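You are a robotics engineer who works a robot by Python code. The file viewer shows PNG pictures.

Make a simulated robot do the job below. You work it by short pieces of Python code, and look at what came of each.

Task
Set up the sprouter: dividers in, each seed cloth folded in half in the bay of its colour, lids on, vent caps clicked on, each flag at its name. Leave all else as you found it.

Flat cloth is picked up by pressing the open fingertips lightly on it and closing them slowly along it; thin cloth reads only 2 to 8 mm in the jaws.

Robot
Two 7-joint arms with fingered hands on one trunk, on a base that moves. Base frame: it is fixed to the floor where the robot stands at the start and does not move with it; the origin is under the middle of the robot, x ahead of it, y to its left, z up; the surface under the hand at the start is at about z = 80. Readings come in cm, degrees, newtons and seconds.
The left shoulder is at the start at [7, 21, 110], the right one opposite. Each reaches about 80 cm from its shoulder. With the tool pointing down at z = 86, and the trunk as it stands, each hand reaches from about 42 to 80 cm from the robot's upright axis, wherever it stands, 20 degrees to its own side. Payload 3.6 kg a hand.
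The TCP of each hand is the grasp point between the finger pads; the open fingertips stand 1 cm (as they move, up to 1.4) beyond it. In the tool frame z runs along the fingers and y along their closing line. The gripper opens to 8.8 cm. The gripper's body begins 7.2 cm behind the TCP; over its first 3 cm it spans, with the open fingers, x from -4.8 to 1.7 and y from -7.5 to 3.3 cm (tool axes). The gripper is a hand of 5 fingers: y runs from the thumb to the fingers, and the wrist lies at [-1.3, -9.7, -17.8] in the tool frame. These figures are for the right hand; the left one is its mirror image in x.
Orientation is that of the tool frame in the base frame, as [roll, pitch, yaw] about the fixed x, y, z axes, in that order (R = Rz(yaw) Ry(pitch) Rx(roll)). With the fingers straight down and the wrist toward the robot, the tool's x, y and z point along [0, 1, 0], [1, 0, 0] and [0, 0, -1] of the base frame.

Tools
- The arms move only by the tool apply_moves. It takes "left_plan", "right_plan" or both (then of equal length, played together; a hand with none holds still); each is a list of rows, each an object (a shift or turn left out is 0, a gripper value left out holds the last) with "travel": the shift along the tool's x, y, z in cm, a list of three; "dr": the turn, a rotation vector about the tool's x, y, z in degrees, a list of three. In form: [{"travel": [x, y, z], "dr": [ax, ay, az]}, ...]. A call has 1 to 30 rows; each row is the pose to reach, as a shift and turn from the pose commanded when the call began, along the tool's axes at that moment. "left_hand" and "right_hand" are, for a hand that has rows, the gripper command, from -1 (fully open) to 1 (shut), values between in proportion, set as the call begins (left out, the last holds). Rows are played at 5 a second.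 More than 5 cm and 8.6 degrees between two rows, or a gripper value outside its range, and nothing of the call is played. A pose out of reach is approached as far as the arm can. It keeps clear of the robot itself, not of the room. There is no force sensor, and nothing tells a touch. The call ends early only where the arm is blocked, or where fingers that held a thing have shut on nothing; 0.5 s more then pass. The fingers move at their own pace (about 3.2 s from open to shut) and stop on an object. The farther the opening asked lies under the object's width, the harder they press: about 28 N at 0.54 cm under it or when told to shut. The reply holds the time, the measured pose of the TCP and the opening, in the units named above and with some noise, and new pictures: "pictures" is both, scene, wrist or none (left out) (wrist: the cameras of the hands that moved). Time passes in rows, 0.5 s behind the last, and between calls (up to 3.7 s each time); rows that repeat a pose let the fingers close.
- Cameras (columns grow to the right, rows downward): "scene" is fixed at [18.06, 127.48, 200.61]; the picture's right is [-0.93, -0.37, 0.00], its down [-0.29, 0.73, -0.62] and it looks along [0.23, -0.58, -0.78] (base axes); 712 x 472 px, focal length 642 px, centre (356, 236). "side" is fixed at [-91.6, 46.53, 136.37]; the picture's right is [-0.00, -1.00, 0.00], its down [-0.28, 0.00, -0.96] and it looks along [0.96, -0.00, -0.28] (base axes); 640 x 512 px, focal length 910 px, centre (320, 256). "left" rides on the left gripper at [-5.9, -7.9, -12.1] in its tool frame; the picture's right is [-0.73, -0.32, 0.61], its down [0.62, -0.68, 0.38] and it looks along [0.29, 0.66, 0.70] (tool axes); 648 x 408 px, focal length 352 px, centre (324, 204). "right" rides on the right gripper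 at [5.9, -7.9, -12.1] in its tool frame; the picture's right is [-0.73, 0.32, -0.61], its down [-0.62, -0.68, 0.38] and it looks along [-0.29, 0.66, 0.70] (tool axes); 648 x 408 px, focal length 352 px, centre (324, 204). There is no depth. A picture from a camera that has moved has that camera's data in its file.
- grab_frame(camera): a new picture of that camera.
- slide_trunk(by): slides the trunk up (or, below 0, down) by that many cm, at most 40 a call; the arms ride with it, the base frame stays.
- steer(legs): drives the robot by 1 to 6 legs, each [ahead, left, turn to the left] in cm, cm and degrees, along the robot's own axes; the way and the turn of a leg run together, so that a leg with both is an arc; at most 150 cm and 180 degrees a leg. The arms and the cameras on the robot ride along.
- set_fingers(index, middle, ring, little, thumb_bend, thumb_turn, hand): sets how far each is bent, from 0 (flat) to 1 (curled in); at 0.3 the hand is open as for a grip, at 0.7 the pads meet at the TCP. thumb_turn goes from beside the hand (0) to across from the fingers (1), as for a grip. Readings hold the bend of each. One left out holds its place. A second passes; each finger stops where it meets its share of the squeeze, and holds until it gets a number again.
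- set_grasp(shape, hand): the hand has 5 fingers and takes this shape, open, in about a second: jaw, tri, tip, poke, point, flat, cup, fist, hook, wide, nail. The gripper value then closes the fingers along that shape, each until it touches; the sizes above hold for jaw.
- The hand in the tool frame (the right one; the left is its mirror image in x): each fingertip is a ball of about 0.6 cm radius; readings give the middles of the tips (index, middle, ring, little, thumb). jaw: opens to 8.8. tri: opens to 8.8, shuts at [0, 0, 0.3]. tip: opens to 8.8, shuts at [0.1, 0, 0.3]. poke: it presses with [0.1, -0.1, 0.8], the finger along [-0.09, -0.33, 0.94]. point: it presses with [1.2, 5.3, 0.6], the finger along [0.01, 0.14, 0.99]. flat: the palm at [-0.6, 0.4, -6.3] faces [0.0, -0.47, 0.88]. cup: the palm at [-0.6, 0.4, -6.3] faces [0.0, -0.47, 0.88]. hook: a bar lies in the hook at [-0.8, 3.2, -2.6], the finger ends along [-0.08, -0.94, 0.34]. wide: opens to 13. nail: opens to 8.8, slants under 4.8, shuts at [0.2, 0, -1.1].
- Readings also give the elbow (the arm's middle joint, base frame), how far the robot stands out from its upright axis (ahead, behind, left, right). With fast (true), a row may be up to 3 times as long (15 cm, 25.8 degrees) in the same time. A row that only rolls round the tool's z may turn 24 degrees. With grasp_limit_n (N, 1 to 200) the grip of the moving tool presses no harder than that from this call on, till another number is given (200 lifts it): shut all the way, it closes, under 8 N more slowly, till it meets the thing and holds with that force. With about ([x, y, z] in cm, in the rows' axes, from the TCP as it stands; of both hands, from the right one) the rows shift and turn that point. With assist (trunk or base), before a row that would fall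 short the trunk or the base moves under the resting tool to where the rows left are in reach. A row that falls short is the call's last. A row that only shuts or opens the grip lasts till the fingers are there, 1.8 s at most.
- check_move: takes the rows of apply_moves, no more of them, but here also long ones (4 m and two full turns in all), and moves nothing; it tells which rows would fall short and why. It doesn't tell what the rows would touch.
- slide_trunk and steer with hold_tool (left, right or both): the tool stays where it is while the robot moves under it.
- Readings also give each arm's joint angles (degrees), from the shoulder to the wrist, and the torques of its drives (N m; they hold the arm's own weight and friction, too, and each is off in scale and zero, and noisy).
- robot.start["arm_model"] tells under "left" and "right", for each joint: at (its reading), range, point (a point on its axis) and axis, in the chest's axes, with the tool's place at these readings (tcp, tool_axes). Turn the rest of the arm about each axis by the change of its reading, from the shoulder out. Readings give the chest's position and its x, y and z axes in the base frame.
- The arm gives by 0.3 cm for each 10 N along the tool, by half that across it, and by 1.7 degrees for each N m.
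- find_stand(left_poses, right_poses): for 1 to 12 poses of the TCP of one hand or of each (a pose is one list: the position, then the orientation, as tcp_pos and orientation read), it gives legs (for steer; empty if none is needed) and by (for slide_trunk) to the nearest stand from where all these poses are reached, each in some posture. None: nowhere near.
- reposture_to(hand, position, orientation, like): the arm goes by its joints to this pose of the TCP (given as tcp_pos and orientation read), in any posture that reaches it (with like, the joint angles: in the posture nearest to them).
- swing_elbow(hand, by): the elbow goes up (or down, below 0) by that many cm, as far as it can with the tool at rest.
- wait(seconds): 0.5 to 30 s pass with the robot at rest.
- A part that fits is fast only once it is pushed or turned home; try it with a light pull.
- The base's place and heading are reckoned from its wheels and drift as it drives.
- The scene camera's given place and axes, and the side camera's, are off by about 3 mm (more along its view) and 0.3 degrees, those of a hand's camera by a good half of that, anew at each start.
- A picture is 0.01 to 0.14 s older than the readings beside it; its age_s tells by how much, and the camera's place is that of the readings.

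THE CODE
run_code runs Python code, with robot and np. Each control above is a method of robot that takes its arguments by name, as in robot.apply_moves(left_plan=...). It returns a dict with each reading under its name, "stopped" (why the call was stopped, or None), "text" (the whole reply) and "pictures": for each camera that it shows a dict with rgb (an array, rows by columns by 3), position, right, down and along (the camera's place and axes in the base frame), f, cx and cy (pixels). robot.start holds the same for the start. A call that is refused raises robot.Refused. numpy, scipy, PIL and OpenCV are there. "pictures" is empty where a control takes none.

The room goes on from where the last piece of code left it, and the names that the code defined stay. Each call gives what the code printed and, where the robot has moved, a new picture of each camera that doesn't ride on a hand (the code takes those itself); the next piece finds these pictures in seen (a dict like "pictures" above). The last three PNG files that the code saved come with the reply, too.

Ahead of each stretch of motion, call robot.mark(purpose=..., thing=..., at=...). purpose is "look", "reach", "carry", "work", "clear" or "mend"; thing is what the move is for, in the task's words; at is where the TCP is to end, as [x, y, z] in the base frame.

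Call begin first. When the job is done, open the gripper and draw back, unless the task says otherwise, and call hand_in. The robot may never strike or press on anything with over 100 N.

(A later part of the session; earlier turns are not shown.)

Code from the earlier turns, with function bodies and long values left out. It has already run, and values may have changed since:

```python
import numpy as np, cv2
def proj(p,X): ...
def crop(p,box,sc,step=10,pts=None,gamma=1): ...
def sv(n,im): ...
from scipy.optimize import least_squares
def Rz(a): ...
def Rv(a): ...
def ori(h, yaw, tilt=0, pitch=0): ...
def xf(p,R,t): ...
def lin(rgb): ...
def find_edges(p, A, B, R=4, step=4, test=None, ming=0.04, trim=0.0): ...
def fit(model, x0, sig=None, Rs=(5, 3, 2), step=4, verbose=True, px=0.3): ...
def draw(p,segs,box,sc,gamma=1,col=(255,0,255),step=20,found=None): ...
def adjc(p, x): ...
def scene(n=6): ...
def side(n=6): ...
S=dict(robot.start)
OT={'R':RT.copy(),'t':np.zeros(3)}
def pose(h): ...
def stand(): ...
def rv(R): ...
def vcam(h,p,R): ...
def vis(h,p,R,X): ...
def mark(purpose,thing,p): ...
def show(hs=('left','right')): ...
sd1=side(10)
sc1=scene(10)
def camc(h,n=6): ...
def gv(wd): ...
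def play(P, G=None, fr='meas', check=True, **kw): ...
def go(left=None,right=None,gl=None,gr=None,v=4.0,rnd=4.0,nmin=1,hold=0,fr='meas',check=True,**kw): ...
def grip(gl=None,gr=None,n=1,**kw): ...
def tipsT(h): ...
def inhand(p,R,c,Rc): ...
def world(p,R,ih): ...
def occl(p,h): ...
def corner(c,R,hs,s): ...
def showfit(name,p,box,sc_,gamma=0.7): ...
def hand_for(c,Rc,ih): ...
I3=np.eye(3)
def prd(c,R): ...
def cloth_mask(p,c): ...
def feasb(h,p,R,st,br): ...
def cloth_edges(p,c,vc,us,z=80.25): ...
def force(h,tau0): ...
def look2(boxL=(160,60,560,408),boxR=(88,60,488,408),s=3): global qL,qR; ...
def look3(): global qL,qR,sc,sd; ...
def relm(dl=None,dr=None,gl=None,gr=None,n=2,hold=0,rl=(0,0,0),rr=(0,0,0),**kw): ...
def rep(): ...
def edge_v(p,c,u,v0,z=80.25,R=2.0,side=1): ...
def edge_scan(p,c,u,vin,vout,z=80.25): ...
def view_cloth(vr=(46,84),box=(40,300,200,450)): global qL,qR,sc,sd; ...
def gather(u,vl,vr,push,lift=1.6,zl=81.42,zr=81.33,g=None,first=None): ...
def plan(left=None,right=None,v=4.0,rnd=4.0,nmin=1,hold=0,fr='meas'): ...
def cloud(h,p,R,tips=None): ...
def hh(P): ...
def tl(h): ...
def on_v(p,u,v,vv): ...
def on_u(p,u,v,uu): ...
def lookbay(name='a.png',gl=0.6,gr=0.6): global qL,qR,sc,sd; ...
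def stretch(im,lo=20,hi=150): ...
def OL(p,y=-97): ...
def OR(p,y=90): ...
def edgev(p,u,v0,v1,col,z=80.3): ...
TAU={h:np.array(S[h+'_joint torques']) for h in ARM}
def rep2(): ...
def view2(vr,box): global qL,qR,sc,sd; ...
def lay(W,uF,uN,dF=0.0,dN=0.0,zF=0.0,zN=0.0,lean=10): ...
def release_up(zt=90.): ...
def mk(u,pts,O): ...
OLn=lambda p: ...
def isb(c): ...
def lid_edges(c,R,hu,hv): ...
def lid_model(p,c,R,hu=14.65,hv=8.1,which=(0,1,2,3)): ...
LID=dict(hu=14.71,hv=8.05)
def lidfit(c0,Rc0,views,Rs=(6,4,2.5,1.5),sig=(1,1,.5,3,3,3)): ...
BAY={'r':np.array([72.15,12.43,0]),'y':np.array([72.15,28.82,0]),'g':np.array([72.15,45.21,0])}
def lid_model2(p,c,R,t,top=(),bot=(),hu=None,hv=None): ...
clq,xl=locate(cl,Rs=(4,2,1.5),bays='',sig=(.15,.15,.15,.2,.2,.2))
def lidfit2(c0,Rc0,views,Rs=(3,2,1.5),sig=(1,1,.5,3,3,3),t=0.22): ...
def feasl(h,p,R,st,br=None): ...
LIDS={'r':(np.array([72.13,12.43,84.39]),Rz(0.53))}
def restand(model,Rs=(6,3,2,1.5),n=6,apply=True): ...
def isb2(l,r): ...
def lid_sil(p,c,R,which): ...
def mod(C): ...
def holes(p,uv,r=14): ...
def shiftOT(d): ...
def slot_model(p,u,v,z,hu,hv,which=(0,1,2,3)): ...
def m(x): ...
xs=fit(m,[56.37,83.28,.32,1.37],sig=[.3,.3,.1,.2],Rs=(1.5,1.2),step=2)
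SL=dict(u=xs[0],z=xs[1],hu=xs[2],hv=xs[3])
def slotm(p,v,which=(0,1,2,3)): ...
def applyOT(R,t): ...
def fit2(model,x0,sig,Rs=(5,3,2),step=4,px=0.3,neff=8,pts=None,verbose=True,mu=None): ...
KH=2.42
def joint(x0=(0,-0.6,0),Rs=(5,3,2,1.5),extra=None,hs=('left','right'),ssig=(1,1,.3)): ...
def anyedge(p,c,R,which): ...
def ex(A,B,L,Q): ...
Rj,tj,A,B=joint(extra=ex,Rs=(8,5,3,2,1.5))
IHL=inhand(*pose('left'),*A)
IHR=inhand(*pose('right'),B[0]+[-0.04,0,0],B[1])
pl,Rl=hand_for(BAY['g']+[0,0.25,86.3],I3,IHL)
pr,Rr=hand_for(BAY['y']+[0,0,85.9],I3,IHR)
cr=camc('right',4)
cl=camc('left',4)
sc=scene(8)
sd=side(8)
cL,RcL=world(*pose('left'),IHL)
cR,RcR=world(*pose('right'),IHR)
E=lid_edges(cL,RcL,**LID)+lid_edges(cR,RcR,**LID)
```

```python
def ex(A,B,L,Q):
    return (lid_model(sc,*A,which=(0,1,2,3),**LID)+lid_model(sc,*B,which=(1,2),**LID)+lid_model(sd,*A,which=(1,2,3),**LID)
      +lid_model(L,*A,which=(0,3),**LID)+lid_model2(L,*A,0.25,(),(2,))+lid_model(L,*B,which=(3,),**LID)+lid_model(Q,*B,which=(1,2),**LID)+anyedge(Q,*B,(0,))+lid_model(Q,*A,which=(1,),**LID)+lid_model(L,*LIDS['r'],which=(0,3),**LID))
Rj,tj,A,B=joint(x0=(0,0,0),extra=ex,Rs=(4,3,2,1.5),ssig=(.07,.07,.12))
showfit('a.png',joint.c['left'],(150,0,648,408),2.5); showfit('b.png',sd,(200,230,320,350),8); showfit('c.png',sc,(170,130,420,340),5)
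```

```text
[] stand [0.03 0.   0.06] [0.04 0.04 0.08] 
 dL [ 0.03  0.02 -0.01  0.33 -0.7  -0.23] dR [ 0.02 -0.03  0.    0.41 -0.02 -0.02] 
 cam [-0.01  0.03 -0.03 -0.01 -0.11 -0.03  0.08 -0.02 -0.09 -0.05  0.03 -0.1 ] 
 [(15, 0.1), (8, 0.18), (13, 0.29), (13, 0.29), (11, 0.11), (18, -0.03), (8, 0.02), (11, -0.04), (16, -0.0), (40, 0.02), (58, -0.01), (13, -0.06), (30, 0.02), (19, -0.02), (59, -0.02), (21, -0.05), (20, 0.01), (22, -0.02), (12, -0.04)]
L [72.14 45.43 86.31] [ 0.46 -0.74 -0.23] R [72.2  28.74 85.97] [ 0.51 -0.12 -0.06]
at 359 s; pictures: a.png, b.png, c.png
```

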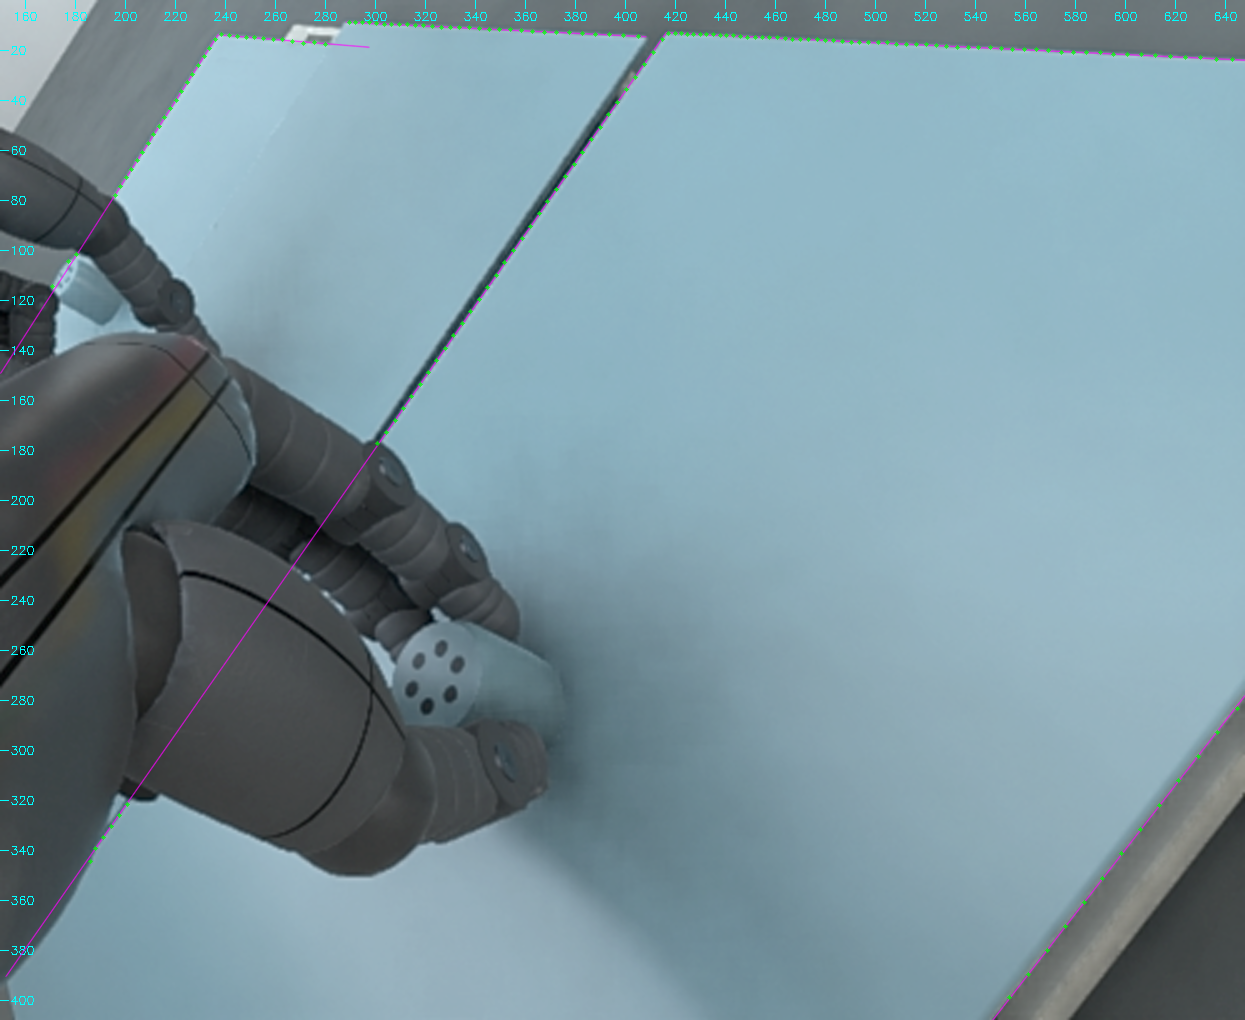

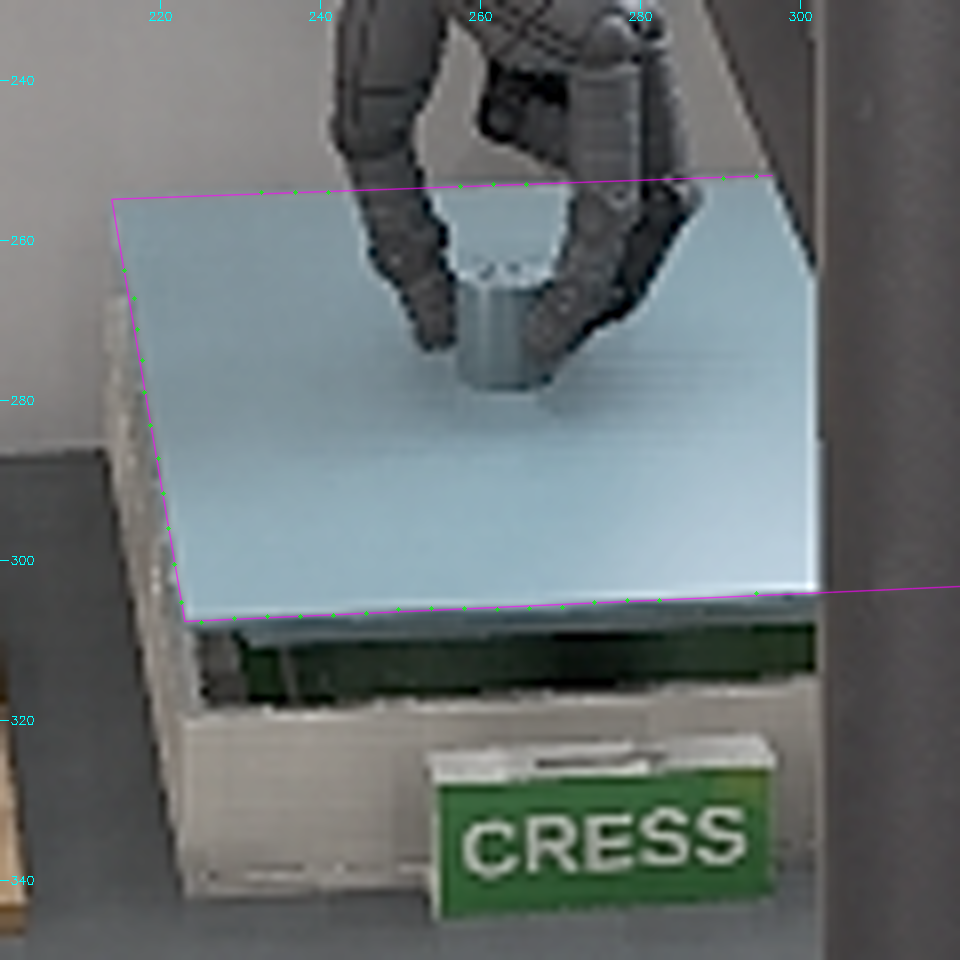

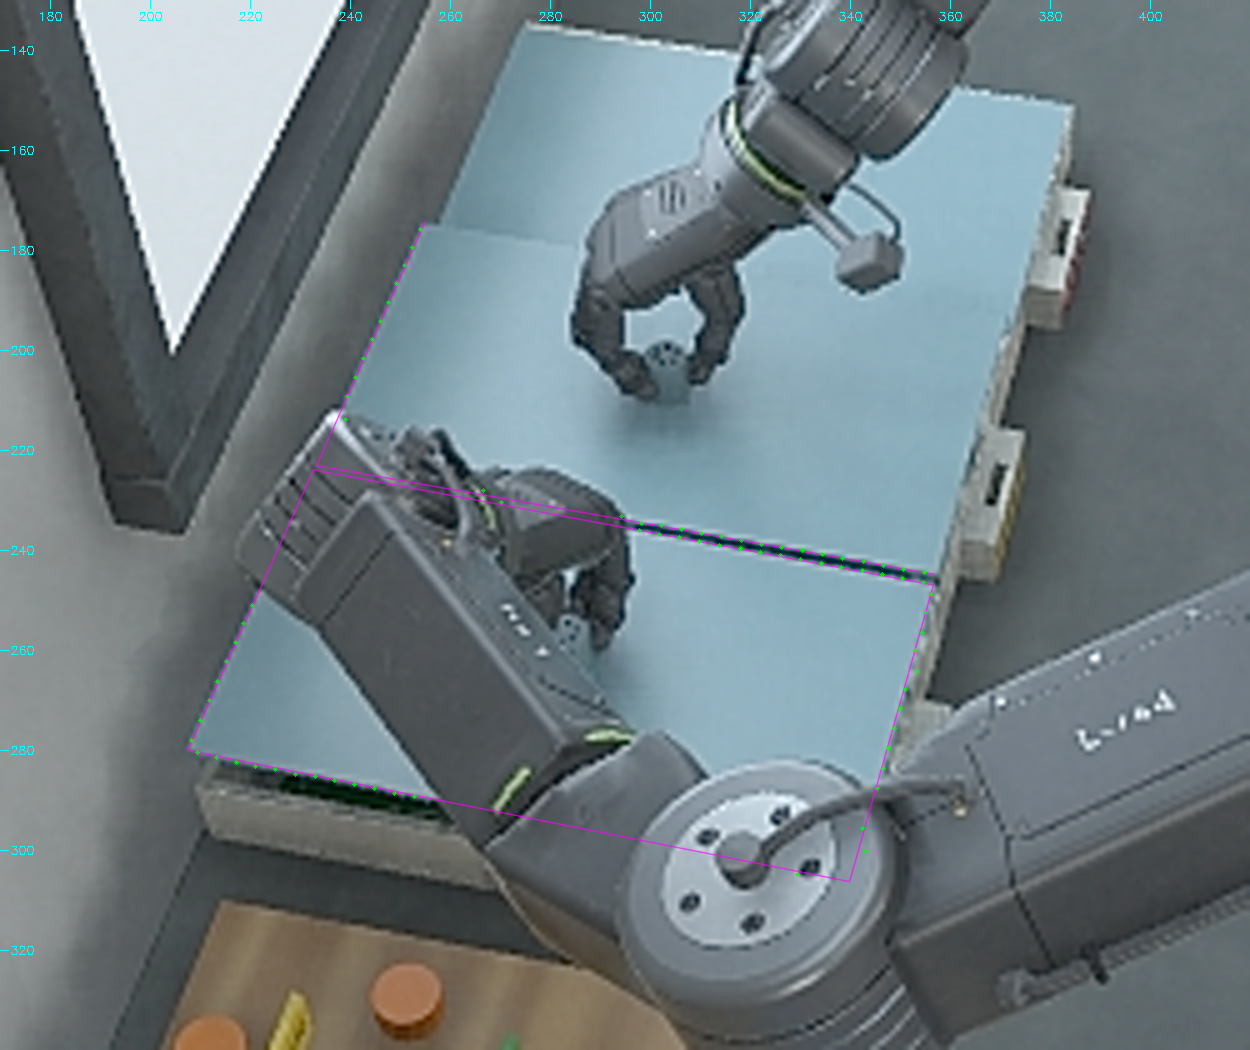

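```python
applyOT(Rj,tj)
IHL=inhand(*pose('left'),*A); IHR=inhand(*pose('right'),*B)
for h in ('left','right'): TAU[h]=np.array(S[h+'_joint torques'])
cg=BAY['g']+[0,0.06,0]; cy=BAY['y']+[0,0.05,0]
pl,Rl=hand_for(cg+[0,0,84.36],I3,IHL); pr,Rr=hand_for(cy+[0,0,84.36],I3,IHR)
mark('carry','lid',pr)
zl=[1.5,1.1,0.8,0.5,0.2,0]; zr=[1.2,0.9,0.6,0.35,0.15,0]
play({'left':[(pl+[0,0,z],Rl) for z in zl],'right':[(pr+[0,0,z],Rr) for z in zr]})
show(); print(S['left_fingertips'],S['right_fingertips']); print('F',force('left',TAU['left'])[0],force('right',TAU['right'])[0],'cmd',pl,pr)
cr=camc('right',4); cl=camc('left',4); sc=scene(8); sd=side(8)
def ex(A,B,L,Q):
    return (lid_model(sc,*A,which=(0,1,2),**LID)+lid_model(sc,*B,which=(1,2),**LID)+lid_model(sd,*A,which=(1,3),**LID)
      +lid_model(L,*A,which=(0,3),**LID)+anyedge(L,*A,(2,))+lid_model(L,*B,which=(3,),**LID)+lid_model(Q,*B,which=(0,1,2),**LID)+lid_model(Q,*A,which=(1,),**LID)+lid_model(L,*LIDS['r'],which=(0,3),**LID))
Rj,tj,A,B=joint(x0=(0,0,0),extra=ex,Rs=(4,3,2,1.5),ssig=(.04,.04,.08))
sv('a.png',crop(cl,(0,0,648,408),2,50)); sv('b.png',crop(cr,(0,0,648,408),2,50)); sv('c.png',crop(sd,(200,230,320,350),8))
```

```text
t 360.5 stopped None stand [ 19.03  36.32  -9.67 120.5 ]
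left [72.09 45.27 86.06] y [-0.33  -0.944  0.014] z [ 0.008 -0.018 -1.   ] w 1.15 q [67.2, 46.3, -85.1, 79.9, -65.6, 62.9, 100.8] elb [ 54.  72. 112.]
right [71.94 29.08 85.93] y [0.94  0.341 0.005] z [ 0.012 -0.018 -1.   ] w 1.33 q [81.5, 20.4, -109.7, 93.9, 41.9, -48.2, 67.7] elb [ 50.   1. 115.]
[[-0.66, 1.02, 0.33], [0.69, 1.08, 0.46], [2.09, -0.47, -5.48], [3.1, -0.51, -5.93], [0.0, -1.56, 0.15]] [[0.62, 1.02, 0.36], [-0.8, 1.32, 0.3], [-2.16, -0.42, -5.45], [-3.09, -0.43, -5.89], [0.01, -1.33, 0.12]]
F [-0.1 -0.   0.3] [ 0.5 -0.2  0.7] cmd [72.09585881 45.3051312  85.9989374 ] [71.9975956  29.08925505 85.91959099]
[] stand [ 0.03  0.03 -0.03] [0.03 0.03 0.07] 
 dL [-0.01  0.07  0.01  0.15  0.07 -0.01] dR [ 0.01 -0.1   0.02  0.16  0.22 -0.06] 
 cam [-0.01  0.09 -0.17  0.01 -0.07 -0.04  0.08  0.04 -0.06 -0.11  0.08 -0.08] 
 [(7, 0.12), (8, 0.1), (13, 0.27), (11, 0.01), (11, -0.78), (11, -0.0), (19, -0.02), (44, -0.06), (58, 0.05), (13, -0.06), (30, 0.05), (16, -0.02), (20, -0.02), (59, 0.01), (21, 0.0), (22, -0.02), (14, -0.09)]
L [72.17 45.34 84.43] [-0.07 -0.21  0.23] R [72.13 28.8  84.39] [ 0.13  0.11 -0.05]
at 360 s; pictures: scene, side, a.png, b.png, c.png
```

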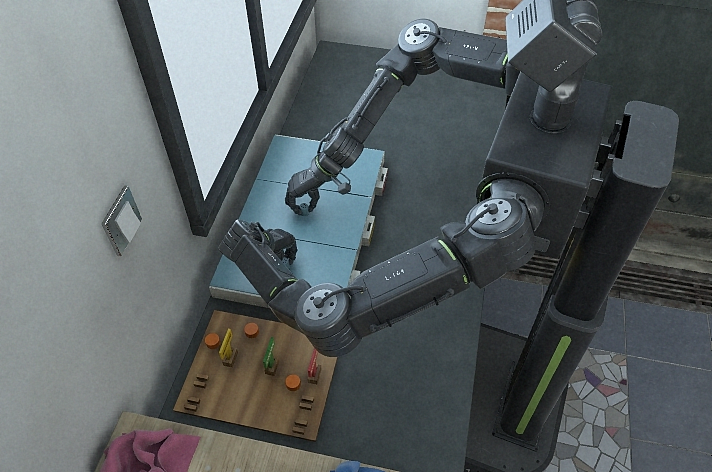

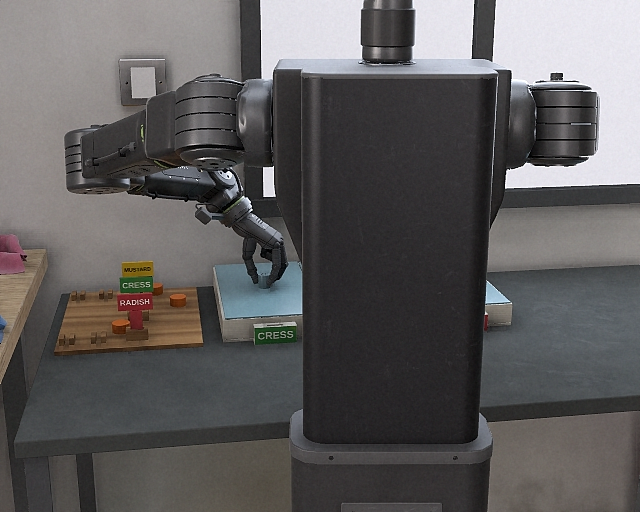

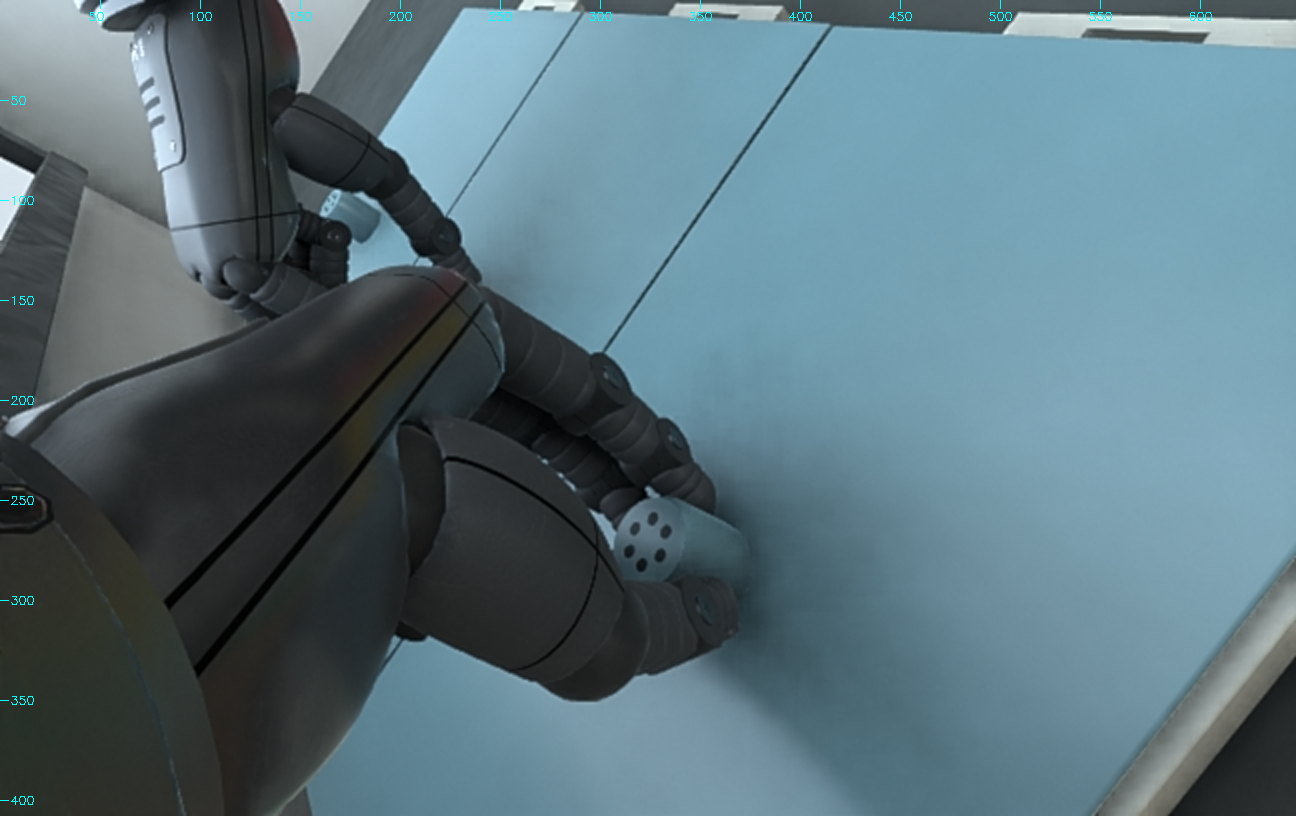

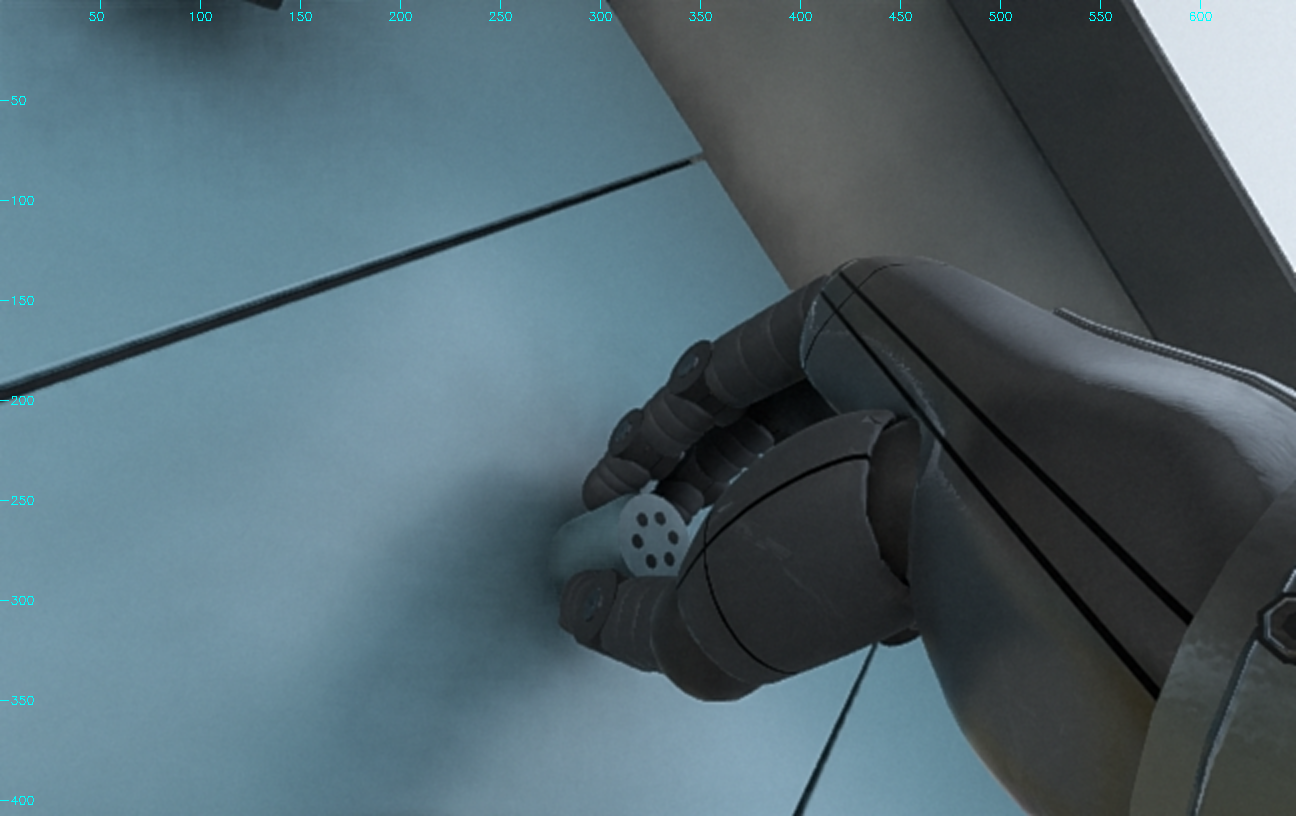

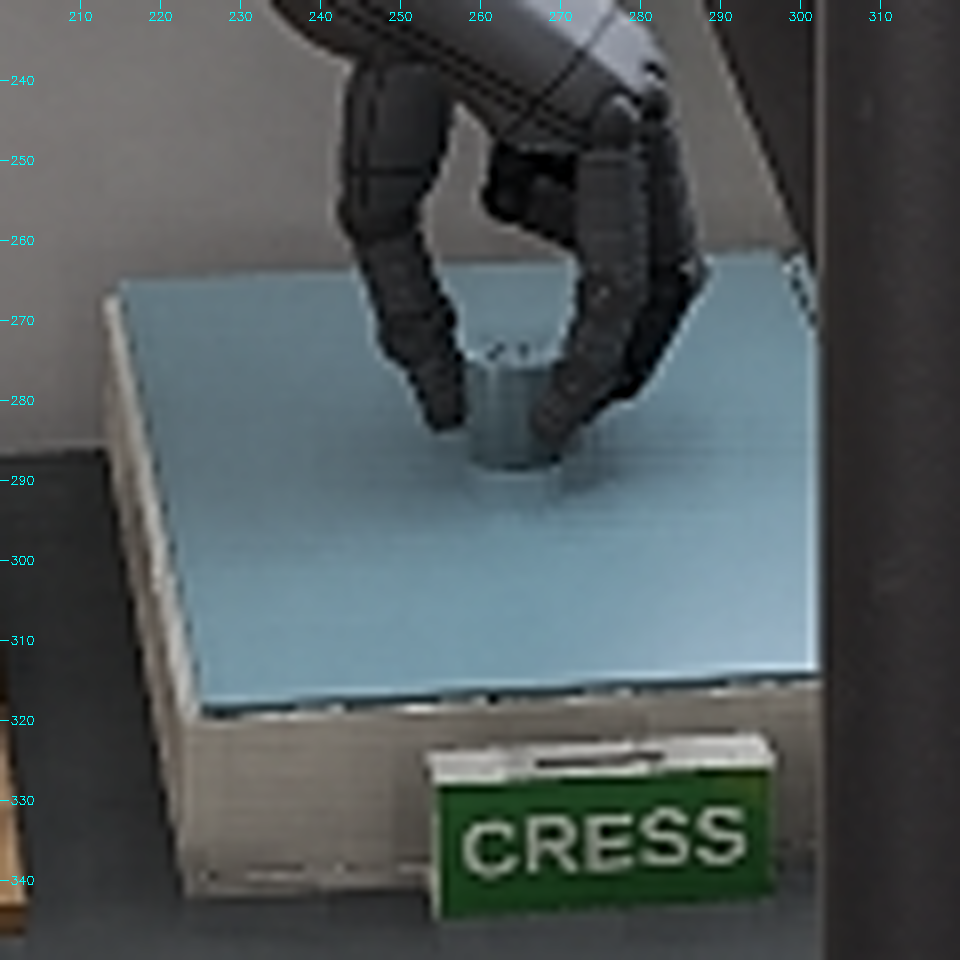

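```python
mark('work','lid',pr-[0,0,.3])
relm(dl=[0,-0.05,-0.33],dr=[0,0,-0.3],n=2)
print('F',force('left',TAU['left'])[0],force('right',TAU['right'])[0]); show()
st=tuple(stand())
for nm,p,y,t in [('C1',(63.3,70.4,82),-90,5),('C2',(75.1,60.7,82),-72,0),('C3',(82.3,64.9,82),-68,0),('C3hi',(82.3,64.9,92),-68,0),('Kr',(72.15,12.4,87),-90,5),('Kr',(72.15,12.4,87),-100,5),('Ky',(72.15,28.8,87),-90,0),('Kg',(72.15,45.2,87),-80,0)]:
    print(nm,y,feasl('left',p,ori('left',y,t),st,1))
KN=[np.array([72.15,v,87.]) for v in (12.43,28.82,45.3)]
for p,y in [((60,4,93),50),((62,2,93),40),((64,2,92),45),((66,0,92),55),((68,-2,92),60),((64,4,91),30)]:
    print(p,y,vis('right',p,ori('right',y),KN),feasl('right',p,ori('right',y),st,-1)[:40])
sv('a.png',crop(sd1,(40,240,220,370),7,20)); sv('b.png',crop(sc1,(160,300,350,450),7,20))
```

```text
F [0.1 0.9 3.9] [-0.5 -0.8  6.2]
t 361.1 stopped None stand [ 19.03  36.32  -9.67 120.52]
left [72.11 45.27 85.94] y [-0.33  -0.944  0.014] z [ 0.008 -0.018 -1.   ] w 1.15 q [67.1, 46.0, -85.1, 79.4, -65.6, 62.9, 100.5] elb [ 54.  72. 112.]
right [71.96 29.09 85.87] y [0.94  0.341 0.005] z [ 0.012 -0.018 -1.   ] w 1.37 q [81.4, 20.3, -109.7, 93.5, 41.9, -47.9, 67.6] elb [ 50.   1. 115.]
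C1 -90 D 47 n 6 m 32 q [  77   83 -115   90  -43   47   73] e [ 40  84 118]  ev[83 85] ez[107 118]
C2 -72 D 51 n 12 m 40 q [  71   62 -102   76  -50   41  105] e [ 49  78 114]  ev[73 79] ez[100 119]
C3 -68 D 58 n 14 m 29 q [  76   47 -115   43  -25   52   88] e [ 54  72 114]  ev[70 73] ez[105 116]
C3hi -68 D 55 n 10 m 26 q [  89   57 -112   59  -40   55  104] e [ 52  76 119]  ev[74 77] ez[110 123]
Kr -90 D 57 n 18 m 20 q [ 73  -3 -93  51 -86  43 145] e [ 57  46 112]  ev[41 47] ez[103 120]
Kr -100 D 58 n 18 m 17 q [ 73  -6 -92  42 -75  49 125] e [ 57  45 112]  ev[41 45] ez[105 118]
Ky -90 D 50 n 14 m 36 q [  84   25 -111   79  -64   35  136] e [ 59  61 117]  ev[56 62] ez[100 124]
Kg -80 D 45 n 11 m 37 q [  80   53 -105   93  -71   37  135] e [ 53  75 116]  ev[70 75] ez[100 123]
(60, 4, 93) 50 [(361, 178, 'hand'), (319, 30, 'ok'), (288, -80, 'OUT')] D 39 n 8 m 33 q [  84   73 -101  111  10
(62, 2, 93) 40 [(316, 134, 'ok'), (253, -24, 'OUT'), (201, -155, 'OUT')] D 40 n 9 m 35 q [  85   72 -102  109   9
(64, 2, 92) 45 [(317, 136, 'ok'), (264, -25, 'OUT'), (224, -149, 'OUT')] D 42 n 9 m 41 q [  83   68 -101  101  10
(66, 0, 92) 55 [(314, 127, 'ok'), (289, -17, 'OUT'), (272, -118, 'OUT')] D 47 n 10 m 34 q [  85   63 -102   89  1
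(68, -2, 92) 60 [(304, 108, 'ok'), (293, -24, 'OUT'), (286, -113, 'OUT')] D 50 n 9 m 29 q [  93   57 -116   78  13
(64, 4, 91) 30 [(299, 127, 'ok'), (195, -65, 'OUT'), (100, -242, 'OUT')] D 40 n 11 m 35 q [ 78  68 -97 109  76 -3
at 361 s; pictures: scene, side, a.png, b.png
```

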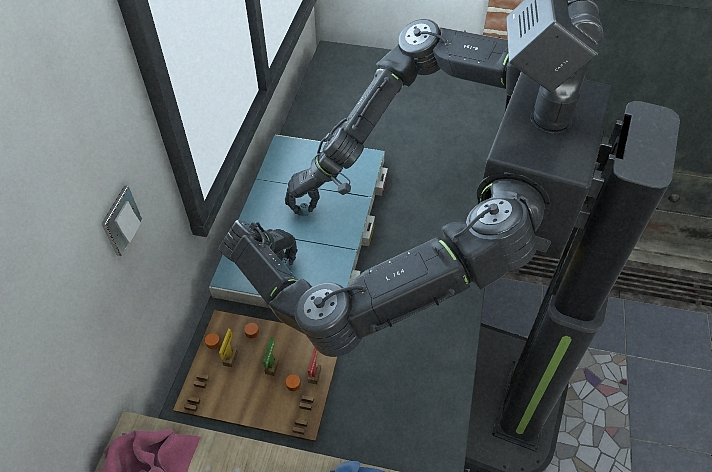

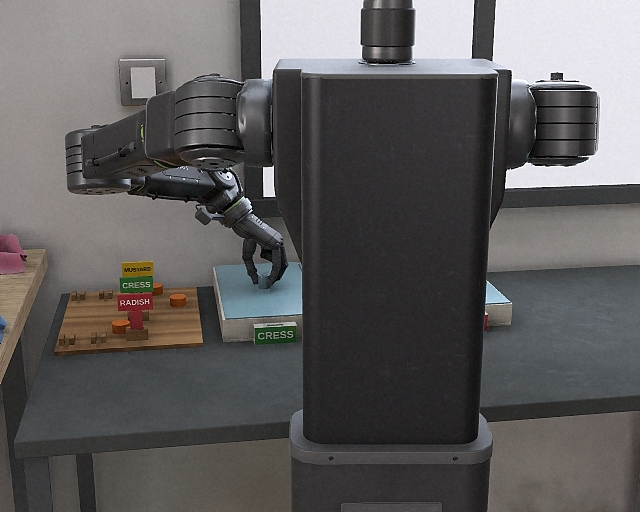

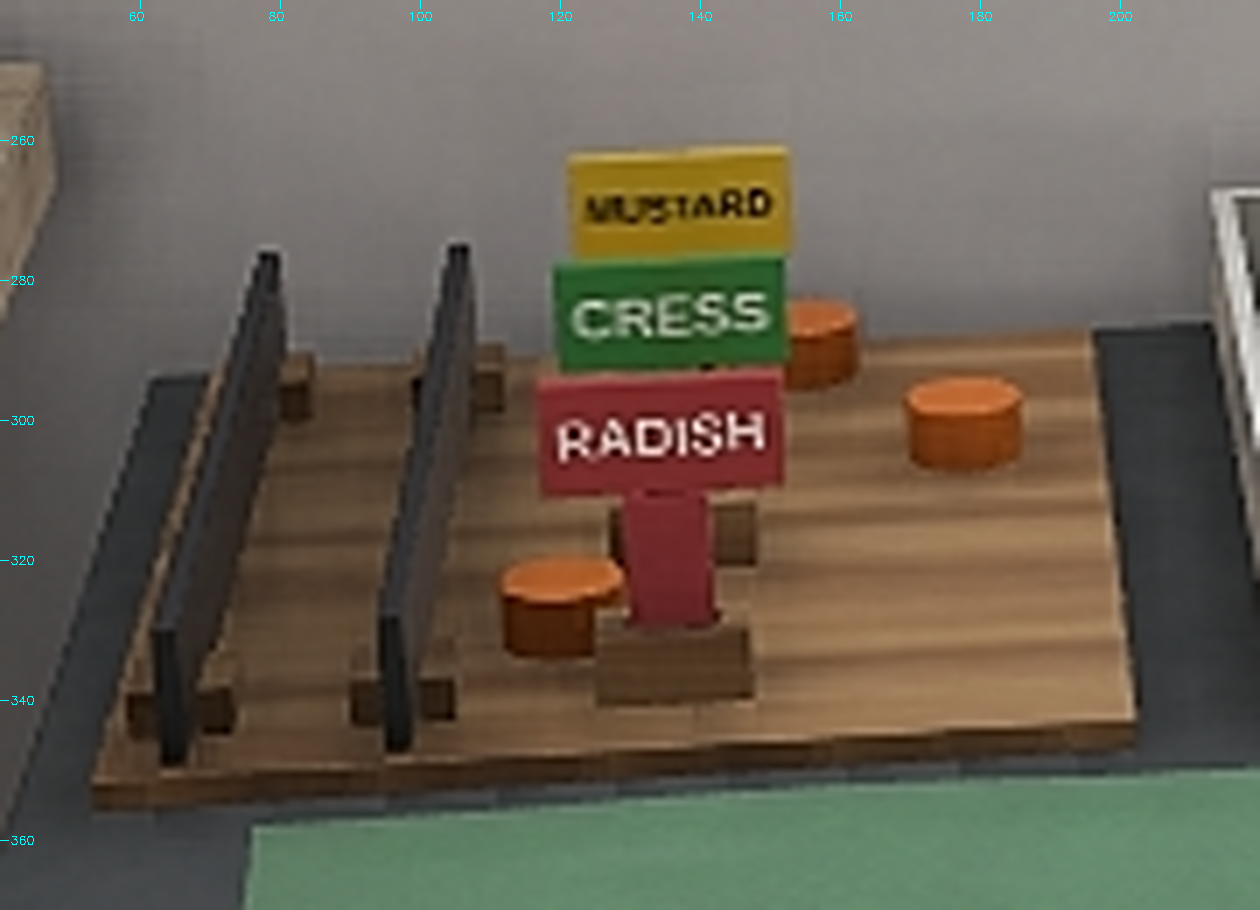

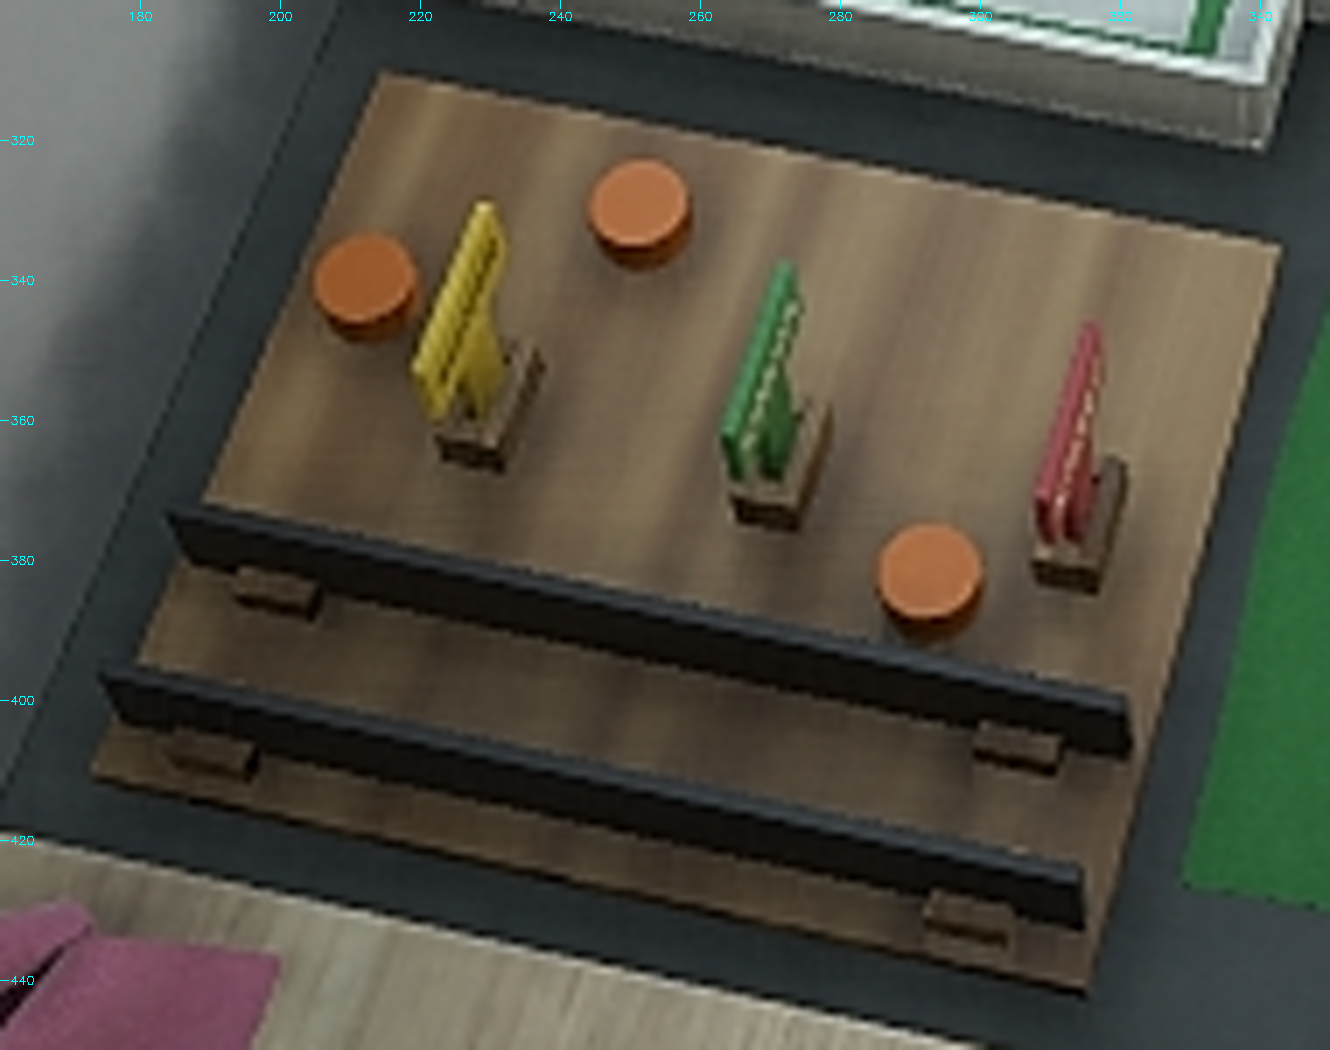

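```python
for p,y,pi in [((60,4,92),40,15),((60,5,92),40,20),((60,5,91),35,20),((60,6,91),30,20),((59,8,91),30,15),((58,10,91),25,15),((60,4,91),40,25)]:
    R_=ori('right',y,0,pi); print(p,y,pi,vis('right',p,R_,KN),np.round(vcam('right',p,R_)['position']),feasl('right',p,R_,st,-1)[:75])
```

```text
(60, 4, 92) 40 15 [(316, 182, 'ok'), (241, 48, 'ok'), (185, -53, 'OUT')] [ 48.   2. 102.] D 37 n 8 m 29 q [  76   80 -101  115  104  -19  -33] e [ 25 -16 118]  ev[-1
(60, 5, 92) 40 20 [(311, 203, 'ok'), (232, 72, 'ok'), (173, -24, 'OUT')] [ 47.   2. 101.] D 37 n 8 m 28 q [ 71  80 -98 116 114 -14 -44] e [ 25 -16 117]  ev[-16 -10] 
(60, 5, 91) 35 20 [(308, 186, 'ok'), (217, 50, 'ok'), (145, -56, 'OUT')] [ 47.   3. 100.] D 36 n 8 m 26 q [ 65  80 -95 118  87 -10 -16] e [ 24 -16 117]  ev[-16 -9] e
(60, 6, 91) 30 20 [(304, 186, 'ok'), (200, 43, 'ok'), (112, -76, 'OUT')] [ 47.   5. 100.] D 34 n 8 m 23 q [ 61  80 -91 121  43 -12  29] e [ 24 -16 116]  ev[-16 -9] e
(59, 8, 91) 30 15 [(334, 193, 'hand'), (232, 45, 'ok'), (145, -81, 'OUT')] [ 47.   8. 101.] D 33 n 10 m 19 q [  90   76 -122  125   31  -18   47] e [ 27 -16 119]  ev[-
(58, 10, 91) 25 15 [(343, 199, 'hand'), (231, 50, 'ok'), (128, -86, 'OUT')] [ 46.  11. 101.] D 30 n 11 m 13 q [  85   75 -118  131   16  -27   64] e [ 27 -16 118]  ev[-
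(60, 4, 91) 40 25 [(303, 198, 'ok'), (220, 75, 'ok'), (159, -14, 'OUT')] [47.  1. 99.] D 38 n 7 m 32 q [ 31  79 -58 112 130 -16 -66] e [ 23 -16 114]  ev[-16 -10] 
at 361 s; pictures: none, as the robot has not moved
```

```python
RP=ori('right',50,0,15); PP=np.array([62,13,92.]); print(vis('right',PP,RP,KN),feasl('right',PP,RP,st,-1)[:75])
CAP={1:np.array([63.29,70.41,82.46]),2:np.array([75.12,60.75,82.46]),3:np.array([82.29,64.92,82.46])}
RC=ori('left',-72); pc=CAP[2]+[0,0,-0.5]
l0,Rl0=pose('left'); r0,Rr0=pose('right')
mark('clear','lid',l0+[0,0,5])
grip(gl=gv(4.4),gr=gv(4.0),n=2)
l0,Rl0=pose('left'); r0,Rr0=pose('right')
P=plan(left=[(l0+[0,0,5],Rl0,1.8),(pc+[0,-1,9],RC,3),(pc+[0,0,4.3],RC,1.8)],right=[(r0+[0,0,5],Rr0,1.8),(PP,RP,3)],v=3,rnd=2.5); print(len(P['left']),hh(P))
mark('reach','vent cap',pc)
play(P)
show()
cr=camc('right',4); cl=camc('left',4); sc=scene(8); sd=side(8)
sv('a.png',crop(cl,(0,0,648,408),2,50,pts=[CAP[2]])); sv('b.png',crop(cr,(0,0,648,408),2,50,pts=KN)); sv('c.png',crop(sd,(100,190,320,350),5))
```

```text
[(365, 305, 'hand'), (293, 134, 'ok'), (247, 25, 'ok')] D 37 n 12 m 29 q [  85   66 -111  115   95  -17  -22] e [ 32 -15 118]  ev[-
11 [ 8.1  8.1  9.4 12.7 17.1 21.7 26.6 31.7 35.6 38.4 40. ]
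t 366.6 stopped None stand [ 19.03  36.32  -9.67 120.53]
left [75.13 60.68 86.27] y [ 0.306 -0.952 -0.   ] z [-0.007 -0.002 -1.   ] w 4.28 q [63.1, 65.7, -82.7, 81.3, -63.3, 49.6, 115.8] elb [ 47.  80. 114.]
right [61.95 12.87 91.98] y [0.623 0.74  0.255] z [ 0.163  0.197 -0.967] w 3.96 q [54.7, 66.6, -74.7, 115.9, 86.7, -30.1, -21.1] elb [ 30. -15. 113.]
at 367 s; pictures: scene, side, a.png, b.png, c.png
```

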